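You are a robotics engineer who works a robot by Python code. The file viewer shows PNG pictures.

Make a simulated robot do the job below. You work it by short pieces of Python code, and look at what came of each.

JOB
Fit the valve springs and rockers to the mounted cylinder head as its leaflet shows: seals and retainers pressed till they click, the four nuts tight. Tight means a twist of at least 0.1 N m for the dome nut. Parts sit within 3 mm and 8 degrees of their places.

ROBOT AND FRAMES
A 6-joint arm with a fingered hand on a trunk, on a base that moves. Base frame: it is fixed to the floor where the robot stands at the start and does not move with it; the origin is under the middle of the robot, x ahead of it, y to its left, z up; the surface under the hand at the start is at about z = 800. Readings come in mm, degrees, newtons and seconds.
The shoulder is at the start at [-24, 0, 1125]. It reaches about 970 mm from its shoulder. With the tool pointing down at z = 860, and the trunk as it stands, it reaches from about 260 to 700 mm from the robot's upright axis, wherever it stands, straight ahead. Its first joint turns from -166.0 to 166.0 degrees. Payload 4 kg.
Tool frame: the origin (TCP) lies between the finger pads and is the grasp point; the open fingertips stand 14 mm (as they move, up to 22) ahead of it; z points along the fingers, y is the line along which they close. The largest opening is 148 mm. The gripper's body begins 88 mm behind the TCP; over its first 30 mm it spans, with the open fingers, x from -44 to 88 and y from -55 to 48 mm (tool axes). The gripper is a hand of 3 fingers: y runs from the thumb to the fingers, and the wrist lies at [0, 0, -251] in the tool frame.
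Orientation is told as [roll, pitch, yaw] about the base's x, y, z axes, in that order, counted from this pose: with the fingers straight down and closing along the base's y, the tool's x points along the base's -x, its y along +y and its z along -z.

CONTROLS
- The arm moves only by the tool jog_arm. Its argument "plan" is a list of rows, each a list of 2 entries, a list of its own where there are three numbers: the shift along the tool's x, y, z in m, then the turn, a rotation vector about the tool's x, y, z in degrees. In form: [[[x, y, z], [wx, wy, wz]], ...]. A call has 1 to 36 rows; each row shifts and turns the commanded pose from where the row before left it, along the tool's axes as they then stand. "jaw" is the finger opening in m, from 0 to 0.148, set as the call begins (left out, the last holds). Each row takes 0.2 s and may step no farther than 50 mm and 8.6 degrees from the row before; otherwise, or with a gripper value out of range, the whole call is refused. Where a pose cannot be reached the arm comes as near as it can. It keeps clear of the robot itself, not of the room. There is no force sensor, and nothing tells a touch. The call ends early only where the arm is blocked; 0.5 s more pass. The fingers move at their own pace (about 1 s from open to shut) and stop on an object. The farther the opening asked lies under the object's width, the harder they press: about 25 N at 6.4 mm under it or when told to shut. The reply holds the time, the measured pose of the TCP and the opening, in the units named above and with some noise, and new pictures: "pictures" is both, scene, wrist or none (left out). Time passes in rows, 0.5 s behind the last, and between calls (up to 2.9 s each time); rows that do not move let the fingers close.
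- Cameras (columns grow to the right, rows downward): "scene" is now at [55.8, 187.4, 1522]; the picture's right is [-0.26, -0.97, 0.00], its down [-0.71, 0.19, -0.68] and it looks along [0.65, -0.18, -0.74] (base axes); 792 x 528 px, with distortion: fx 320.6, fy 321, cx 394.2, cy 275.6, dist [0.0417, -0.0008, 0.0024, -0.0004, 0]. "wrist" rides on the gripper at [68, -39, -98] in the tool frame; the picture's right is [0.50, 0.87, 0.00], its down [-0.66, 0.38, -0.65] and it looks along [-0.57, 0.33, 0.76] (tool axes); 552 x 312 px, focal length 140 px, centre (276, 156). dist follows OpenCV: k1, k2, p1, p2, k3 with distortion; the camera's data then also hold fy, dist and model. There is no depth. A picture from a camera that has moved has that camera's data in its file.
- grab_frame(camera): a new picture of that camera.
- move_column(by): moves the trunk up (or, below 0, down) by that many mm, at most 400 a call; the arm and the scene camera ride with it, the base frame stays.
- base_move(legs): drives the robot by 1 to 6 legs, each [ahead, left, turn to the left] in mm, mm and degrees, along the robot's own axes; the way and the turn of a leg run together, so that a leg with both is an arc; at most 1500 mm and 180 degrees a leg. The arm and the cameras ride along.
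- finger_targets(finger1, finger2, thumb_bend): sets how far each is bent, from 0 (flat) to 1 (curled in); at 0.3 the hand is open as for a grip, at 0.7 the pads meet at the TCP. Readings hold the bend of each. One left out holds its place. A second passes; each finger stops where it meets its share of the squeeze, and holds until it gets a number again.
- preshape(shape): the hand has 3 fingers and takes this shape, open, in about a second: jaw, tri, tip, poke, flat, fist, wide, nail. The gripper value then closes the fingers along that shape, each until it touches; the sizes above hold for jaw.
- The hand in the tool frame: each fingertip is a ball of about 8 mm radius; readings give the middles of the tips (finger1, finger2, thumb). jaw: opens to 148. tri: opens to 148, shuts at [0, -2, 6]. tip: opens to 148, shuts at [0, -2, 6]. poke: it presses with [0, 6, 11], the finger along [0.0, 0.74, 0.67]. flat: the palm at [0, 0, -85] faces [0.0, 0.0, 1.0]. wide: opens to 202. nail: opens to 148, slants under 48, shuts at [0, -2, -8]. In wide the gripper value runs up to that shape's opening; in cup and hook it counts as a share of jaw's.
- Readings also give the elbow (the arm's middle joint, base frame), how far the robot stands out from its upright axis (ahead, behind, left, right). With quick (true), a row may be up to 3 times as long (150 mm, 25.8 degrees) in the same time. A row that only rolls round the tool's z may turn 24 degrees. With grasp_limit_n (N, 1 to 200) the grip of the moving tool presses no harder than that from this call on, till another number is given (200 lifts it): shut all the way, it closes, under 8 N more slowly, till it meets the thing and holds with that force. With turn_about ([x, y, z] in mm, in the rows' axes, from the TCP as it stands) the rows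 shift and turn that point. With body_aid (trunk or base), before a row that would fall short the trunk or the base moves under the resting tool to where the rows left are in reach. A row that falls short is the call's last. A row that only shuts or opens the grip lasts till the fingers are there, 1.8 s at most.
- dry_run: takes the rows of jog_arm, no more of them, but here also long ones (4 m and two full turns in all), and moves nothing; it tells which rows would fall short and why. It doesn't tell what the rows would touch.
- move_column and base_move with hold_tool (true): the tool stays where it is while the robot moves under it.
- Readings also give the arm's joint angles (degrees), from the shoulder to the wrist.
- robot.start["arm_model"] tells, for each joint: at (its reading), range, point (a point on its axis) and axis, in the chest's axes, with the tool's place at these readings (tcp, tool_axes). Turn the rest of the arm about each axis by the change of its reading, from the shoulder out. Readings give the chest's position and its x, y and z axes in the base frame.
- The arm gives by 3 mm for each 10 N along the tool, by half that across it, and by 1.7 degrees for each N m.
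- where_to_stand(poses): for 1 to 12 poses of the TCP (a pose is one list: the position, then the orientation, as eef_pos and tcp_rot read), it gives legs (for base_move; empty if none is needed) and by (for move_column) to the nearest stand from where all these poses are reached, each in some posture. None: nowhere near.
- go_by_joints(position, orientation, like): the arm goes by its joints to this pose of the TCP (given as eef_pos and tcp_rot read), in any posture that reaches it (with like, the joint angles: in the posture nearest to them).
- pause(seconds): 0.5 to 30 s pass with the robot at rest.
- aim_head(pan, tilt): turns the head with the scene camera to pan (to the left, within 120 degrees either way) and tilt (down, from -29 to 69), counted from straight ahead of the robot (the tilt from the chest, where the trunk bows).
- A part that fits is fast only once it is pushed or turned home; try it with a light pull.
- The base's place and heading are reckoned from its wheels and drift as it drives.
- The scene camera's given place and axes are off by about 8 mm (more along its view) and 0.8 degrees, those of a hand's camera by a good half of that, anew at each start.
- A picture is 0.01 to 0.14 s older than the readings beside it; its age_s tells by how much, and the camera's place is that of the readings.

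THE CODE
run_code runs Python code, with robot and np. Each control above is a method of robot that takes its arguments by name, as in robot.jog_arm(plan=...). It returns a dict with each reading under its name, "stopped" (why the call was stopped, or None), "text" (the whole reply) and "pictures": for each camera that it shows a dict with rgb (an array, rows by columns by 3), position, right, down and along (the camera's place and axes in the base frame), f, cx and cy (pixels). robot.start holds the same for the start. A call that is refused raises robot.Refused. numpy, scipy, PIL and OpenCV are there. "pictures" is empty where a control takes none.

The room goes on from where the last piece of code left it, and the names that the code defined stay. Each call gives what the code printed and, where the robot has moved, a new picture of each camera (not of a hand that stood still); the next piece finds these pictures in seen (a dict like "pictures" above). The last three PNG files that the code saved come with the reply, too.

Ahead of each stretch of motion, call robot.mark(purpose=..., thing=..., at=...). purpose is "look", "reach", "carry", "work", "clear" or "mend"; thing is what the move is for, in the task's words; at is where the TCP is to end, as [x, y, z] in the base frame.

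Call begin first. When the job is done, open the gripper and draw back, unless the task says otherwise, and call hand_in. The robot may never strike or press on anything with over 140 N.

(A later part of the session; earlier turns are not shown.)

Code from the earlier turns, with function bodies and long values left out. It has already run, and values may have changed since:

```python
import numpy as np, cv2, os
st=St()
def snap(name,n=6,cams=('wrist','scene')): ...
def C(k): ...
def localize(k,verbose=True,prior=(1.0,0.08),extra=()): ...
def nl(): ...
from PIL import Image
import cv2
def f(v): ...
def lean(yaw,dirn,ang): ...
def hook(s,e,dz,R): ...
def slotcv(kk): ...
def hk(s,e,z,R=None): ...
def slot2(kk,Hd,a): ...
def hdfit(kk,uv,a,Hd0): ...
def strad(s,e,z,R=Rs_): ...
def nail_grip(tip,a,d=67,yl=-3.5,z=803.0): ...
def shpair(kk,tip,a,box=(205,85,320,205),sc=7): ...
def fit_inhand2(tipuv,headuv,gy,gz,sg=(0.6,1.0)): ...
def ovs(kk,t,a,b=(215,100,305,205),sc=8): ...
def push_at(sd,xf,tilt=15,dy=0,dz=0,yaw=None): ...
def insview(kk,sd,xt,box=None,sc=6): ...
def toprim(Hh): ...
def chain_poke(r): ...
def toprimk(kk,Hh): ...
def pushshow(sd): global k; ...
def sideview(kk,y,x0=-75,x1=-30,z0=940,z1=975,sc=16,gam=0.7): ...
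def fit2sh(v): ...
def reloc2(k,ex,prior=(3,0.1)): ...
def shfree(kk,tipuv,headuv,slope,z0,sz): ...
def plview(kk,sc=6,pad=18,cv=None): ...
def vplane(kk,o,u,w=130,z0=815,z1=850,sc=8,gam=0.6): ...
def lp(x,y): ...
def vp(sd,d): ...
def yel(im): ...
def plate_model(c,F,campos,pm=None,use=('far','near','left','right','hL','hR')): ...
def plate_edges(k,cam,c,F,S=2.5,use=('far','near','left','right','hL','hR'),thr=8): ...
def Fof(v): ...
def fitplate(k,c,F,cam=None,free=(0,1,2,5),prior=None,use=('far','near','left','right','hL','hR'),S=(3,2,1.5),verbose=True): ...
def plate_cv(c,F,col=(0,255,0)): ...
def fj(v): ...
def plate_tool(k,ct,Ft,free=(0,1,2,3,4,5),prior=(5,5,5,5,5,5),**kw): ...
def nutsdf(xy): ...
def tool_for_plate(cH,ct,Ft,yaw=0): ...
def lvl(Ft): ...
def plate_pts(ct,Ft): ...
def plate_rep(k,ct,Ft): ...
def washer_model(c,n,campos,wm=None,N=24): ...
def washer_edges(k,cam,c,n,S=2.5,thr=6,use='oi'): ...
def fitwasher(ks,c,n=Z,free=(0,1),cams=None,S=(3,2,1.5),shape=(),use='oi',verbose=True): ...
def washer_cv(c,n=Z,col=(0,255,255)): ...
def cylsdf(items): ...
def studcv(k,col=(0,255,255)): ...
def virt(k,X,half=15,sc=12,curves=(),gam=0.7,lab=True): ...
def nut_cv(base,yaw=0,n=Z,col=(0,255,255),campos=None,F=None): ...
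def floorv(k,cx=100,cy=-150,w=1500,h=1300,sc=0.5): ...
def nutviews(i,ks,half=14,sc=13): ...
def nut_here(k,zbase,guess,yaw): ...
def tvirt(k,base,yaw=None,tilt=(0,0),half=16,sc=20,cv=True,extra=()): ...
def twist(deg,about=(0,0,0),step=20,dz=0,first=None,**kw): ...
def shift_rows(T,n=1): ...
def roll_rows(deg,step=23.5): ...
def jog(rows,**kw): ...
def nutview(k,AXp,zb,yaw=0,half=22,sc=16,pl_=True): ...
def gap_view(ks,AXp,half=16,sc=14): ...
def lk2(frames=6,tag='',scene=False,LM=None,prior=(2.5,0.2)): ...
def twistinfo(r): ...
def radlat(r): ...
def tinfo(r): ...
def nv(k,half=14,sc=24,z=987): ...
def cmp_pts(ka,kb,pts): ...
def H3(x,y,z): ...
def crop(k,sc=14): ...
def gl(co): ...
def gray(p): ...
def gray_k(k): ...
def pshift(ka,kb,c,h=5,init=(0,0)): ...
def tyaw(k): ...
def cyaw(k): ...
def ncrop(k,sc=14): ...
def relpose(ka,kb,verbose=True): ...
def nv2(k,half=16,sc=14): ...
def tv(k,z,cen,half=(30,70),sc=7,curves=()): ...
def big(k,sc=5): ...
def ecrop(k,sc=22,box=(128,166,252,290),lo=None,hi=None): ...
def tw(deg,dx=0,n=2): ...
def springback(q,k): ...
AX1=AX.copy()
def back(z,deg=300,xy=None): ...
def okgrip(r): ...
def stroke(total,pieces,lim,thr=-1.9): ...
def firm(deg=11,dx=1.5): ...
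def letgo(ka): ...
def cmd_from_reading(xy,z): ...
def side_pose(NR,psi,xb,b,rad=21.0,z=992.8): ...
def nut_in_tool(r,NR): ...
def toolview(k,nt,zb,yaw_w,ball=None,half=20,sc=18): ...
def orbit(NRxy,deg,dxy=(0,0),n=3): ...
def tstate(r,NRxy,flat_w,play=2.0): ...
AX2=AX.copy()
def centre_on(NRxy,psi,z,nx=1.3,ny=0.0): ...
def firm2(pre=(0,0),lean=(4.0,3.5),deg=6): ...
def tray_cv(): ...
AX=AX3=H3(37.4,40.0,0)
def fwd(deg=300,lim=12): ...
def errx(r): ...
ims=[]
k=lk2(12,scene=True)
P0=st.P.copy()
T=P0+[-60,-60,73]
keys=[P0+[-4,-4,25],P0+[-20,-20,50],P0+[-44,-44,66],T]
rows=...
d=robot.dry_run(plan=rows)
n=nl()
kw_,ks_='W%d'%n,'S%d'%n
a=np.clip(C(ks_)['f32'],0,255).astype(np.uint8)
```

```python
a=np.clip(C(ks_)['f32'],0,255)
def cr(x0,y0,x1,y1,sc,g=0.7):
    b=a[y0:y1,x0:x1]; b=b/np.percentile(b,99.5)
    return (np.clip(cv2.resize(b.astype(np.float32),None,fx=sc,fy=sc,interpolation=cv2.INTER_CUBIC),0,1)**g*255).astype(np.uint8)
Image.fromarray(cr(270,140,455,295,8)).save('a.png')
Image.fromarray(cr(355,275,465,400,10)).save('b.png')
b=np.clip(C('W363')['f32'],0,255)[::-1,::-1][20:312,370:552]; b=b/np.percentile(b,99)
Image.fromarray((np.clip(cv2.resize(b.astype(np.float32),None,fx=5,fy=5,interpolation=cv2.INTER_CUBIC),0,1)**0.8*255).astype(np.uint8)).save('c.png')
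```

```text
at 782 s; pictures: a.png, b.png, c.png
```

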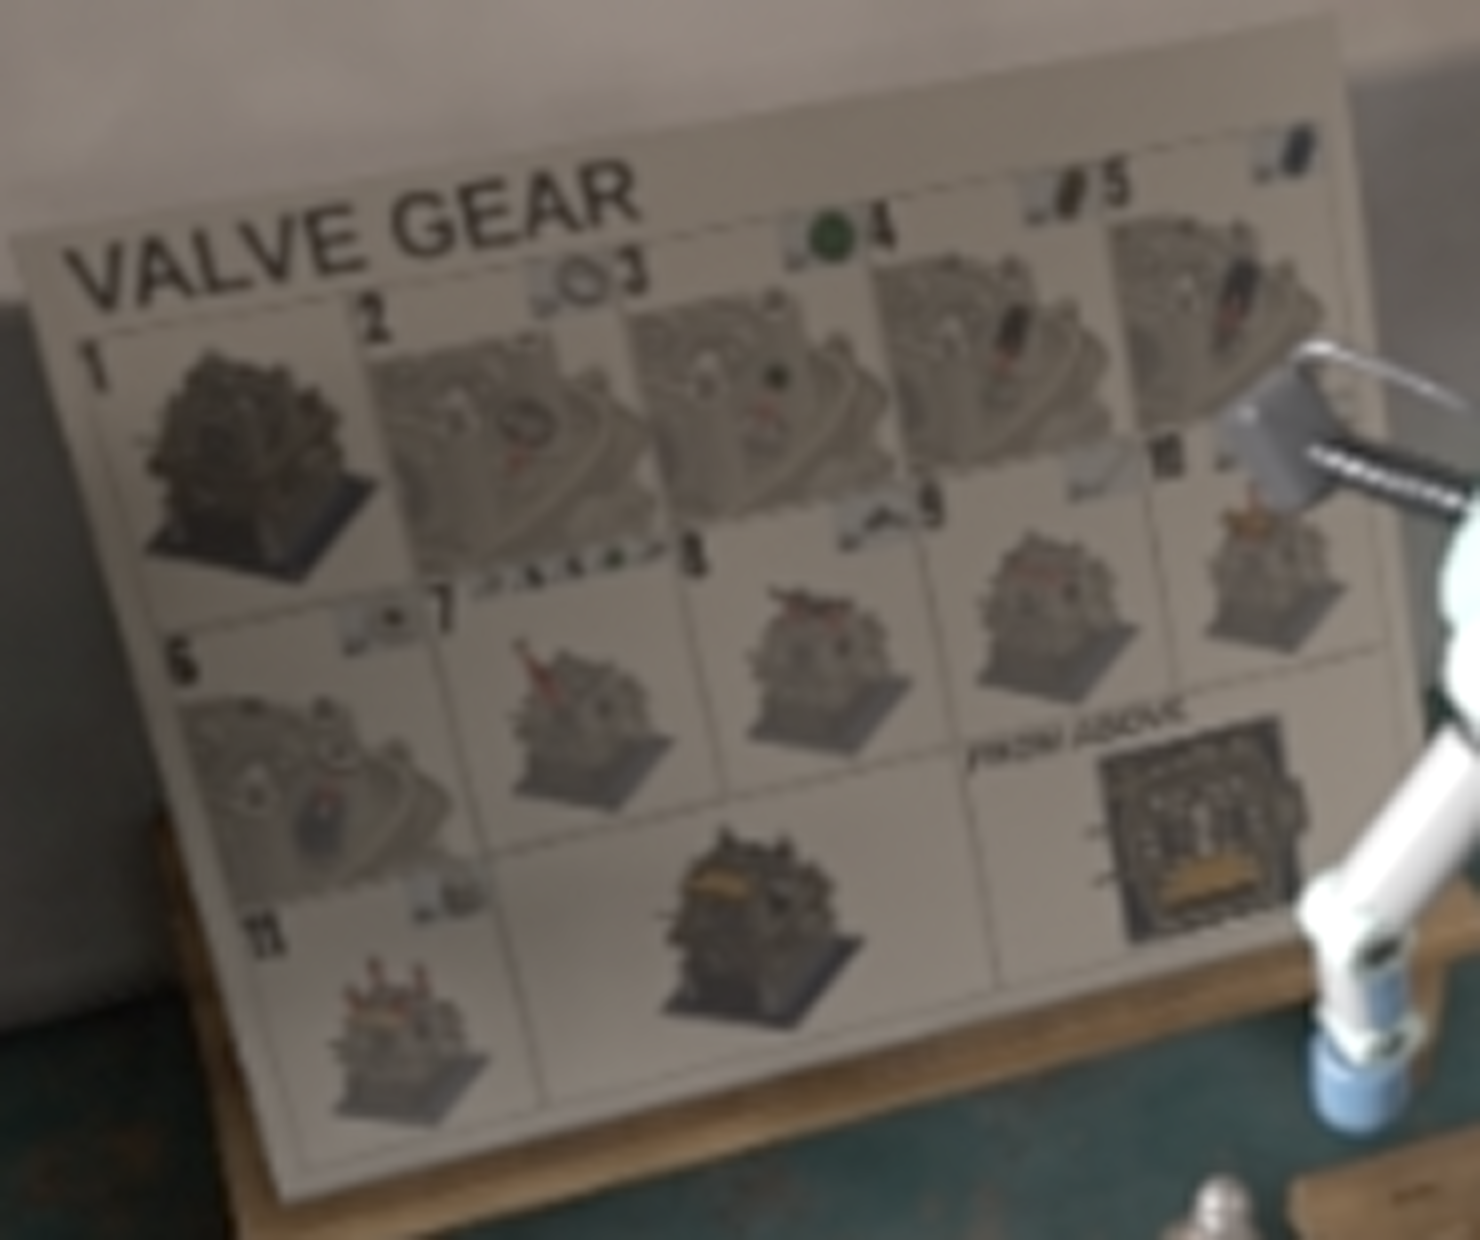

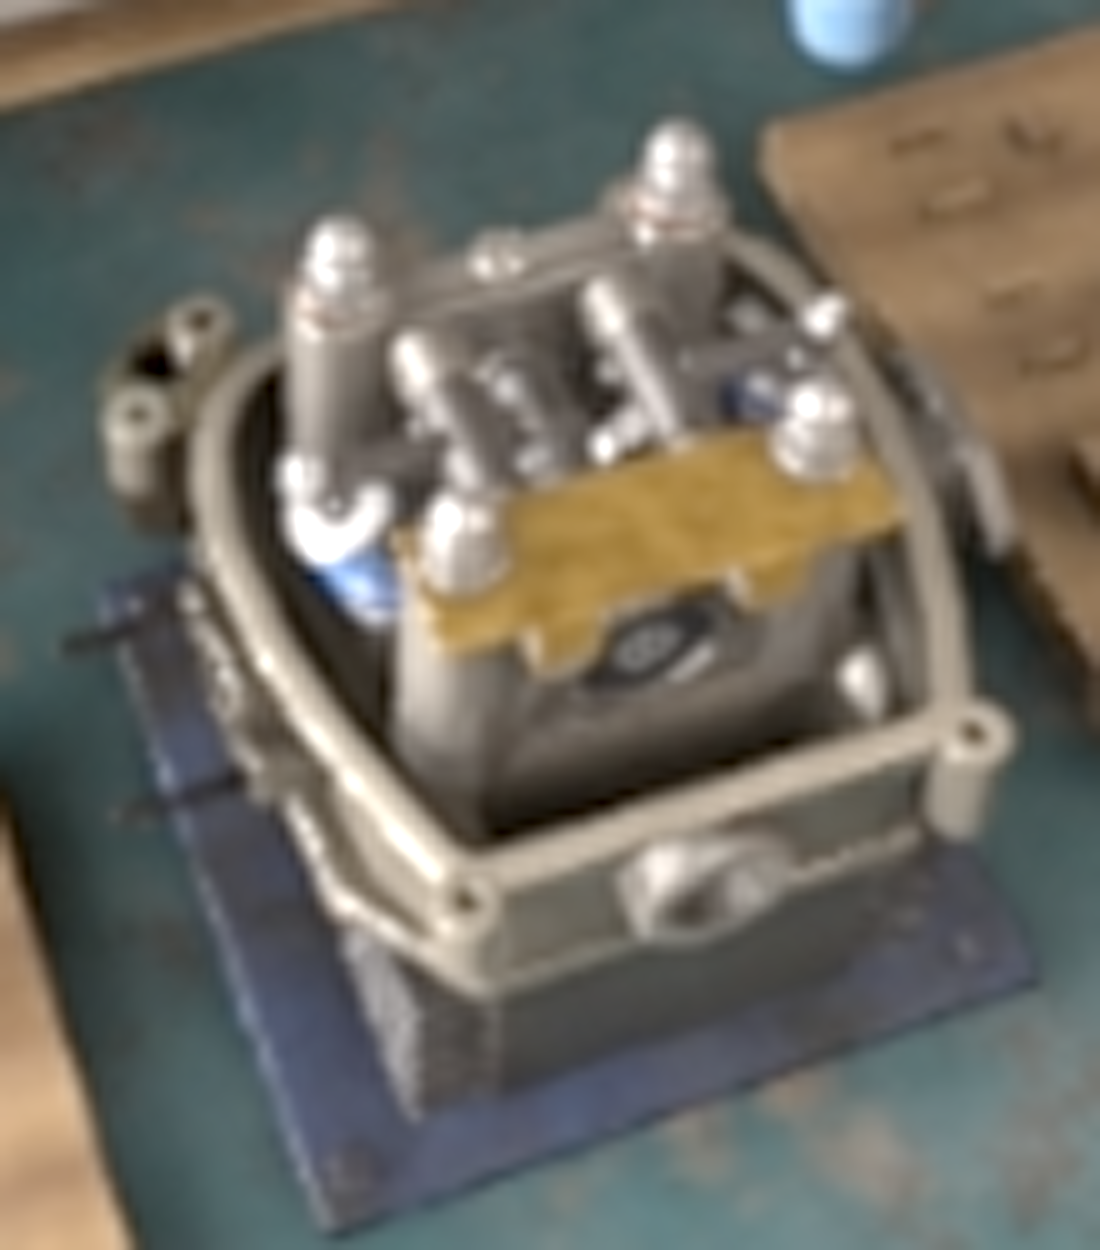

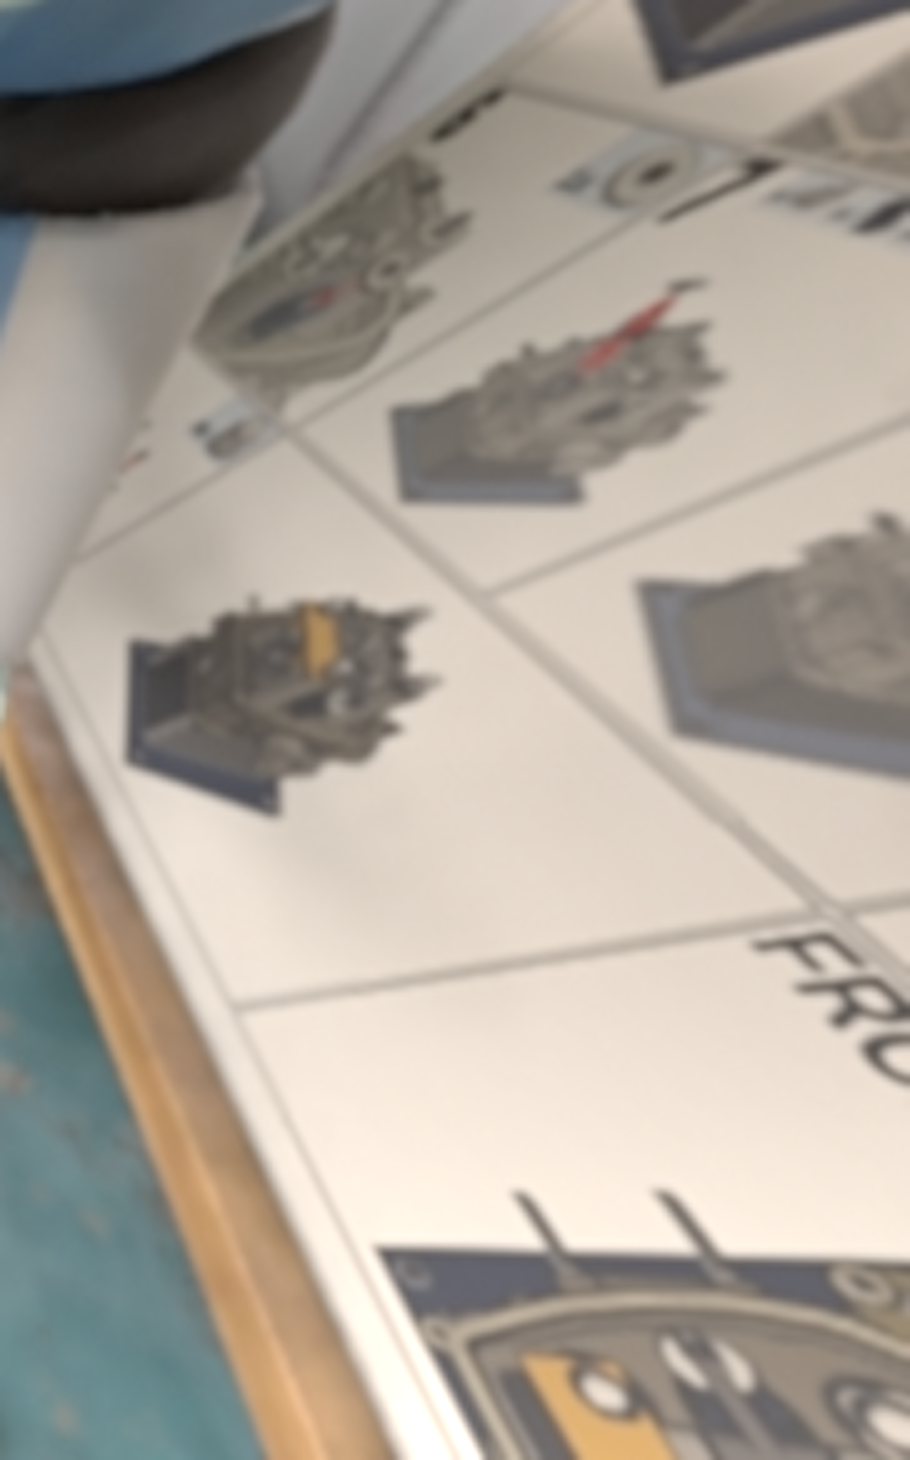

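Request:
hand_in()

```text
Handed in.
```

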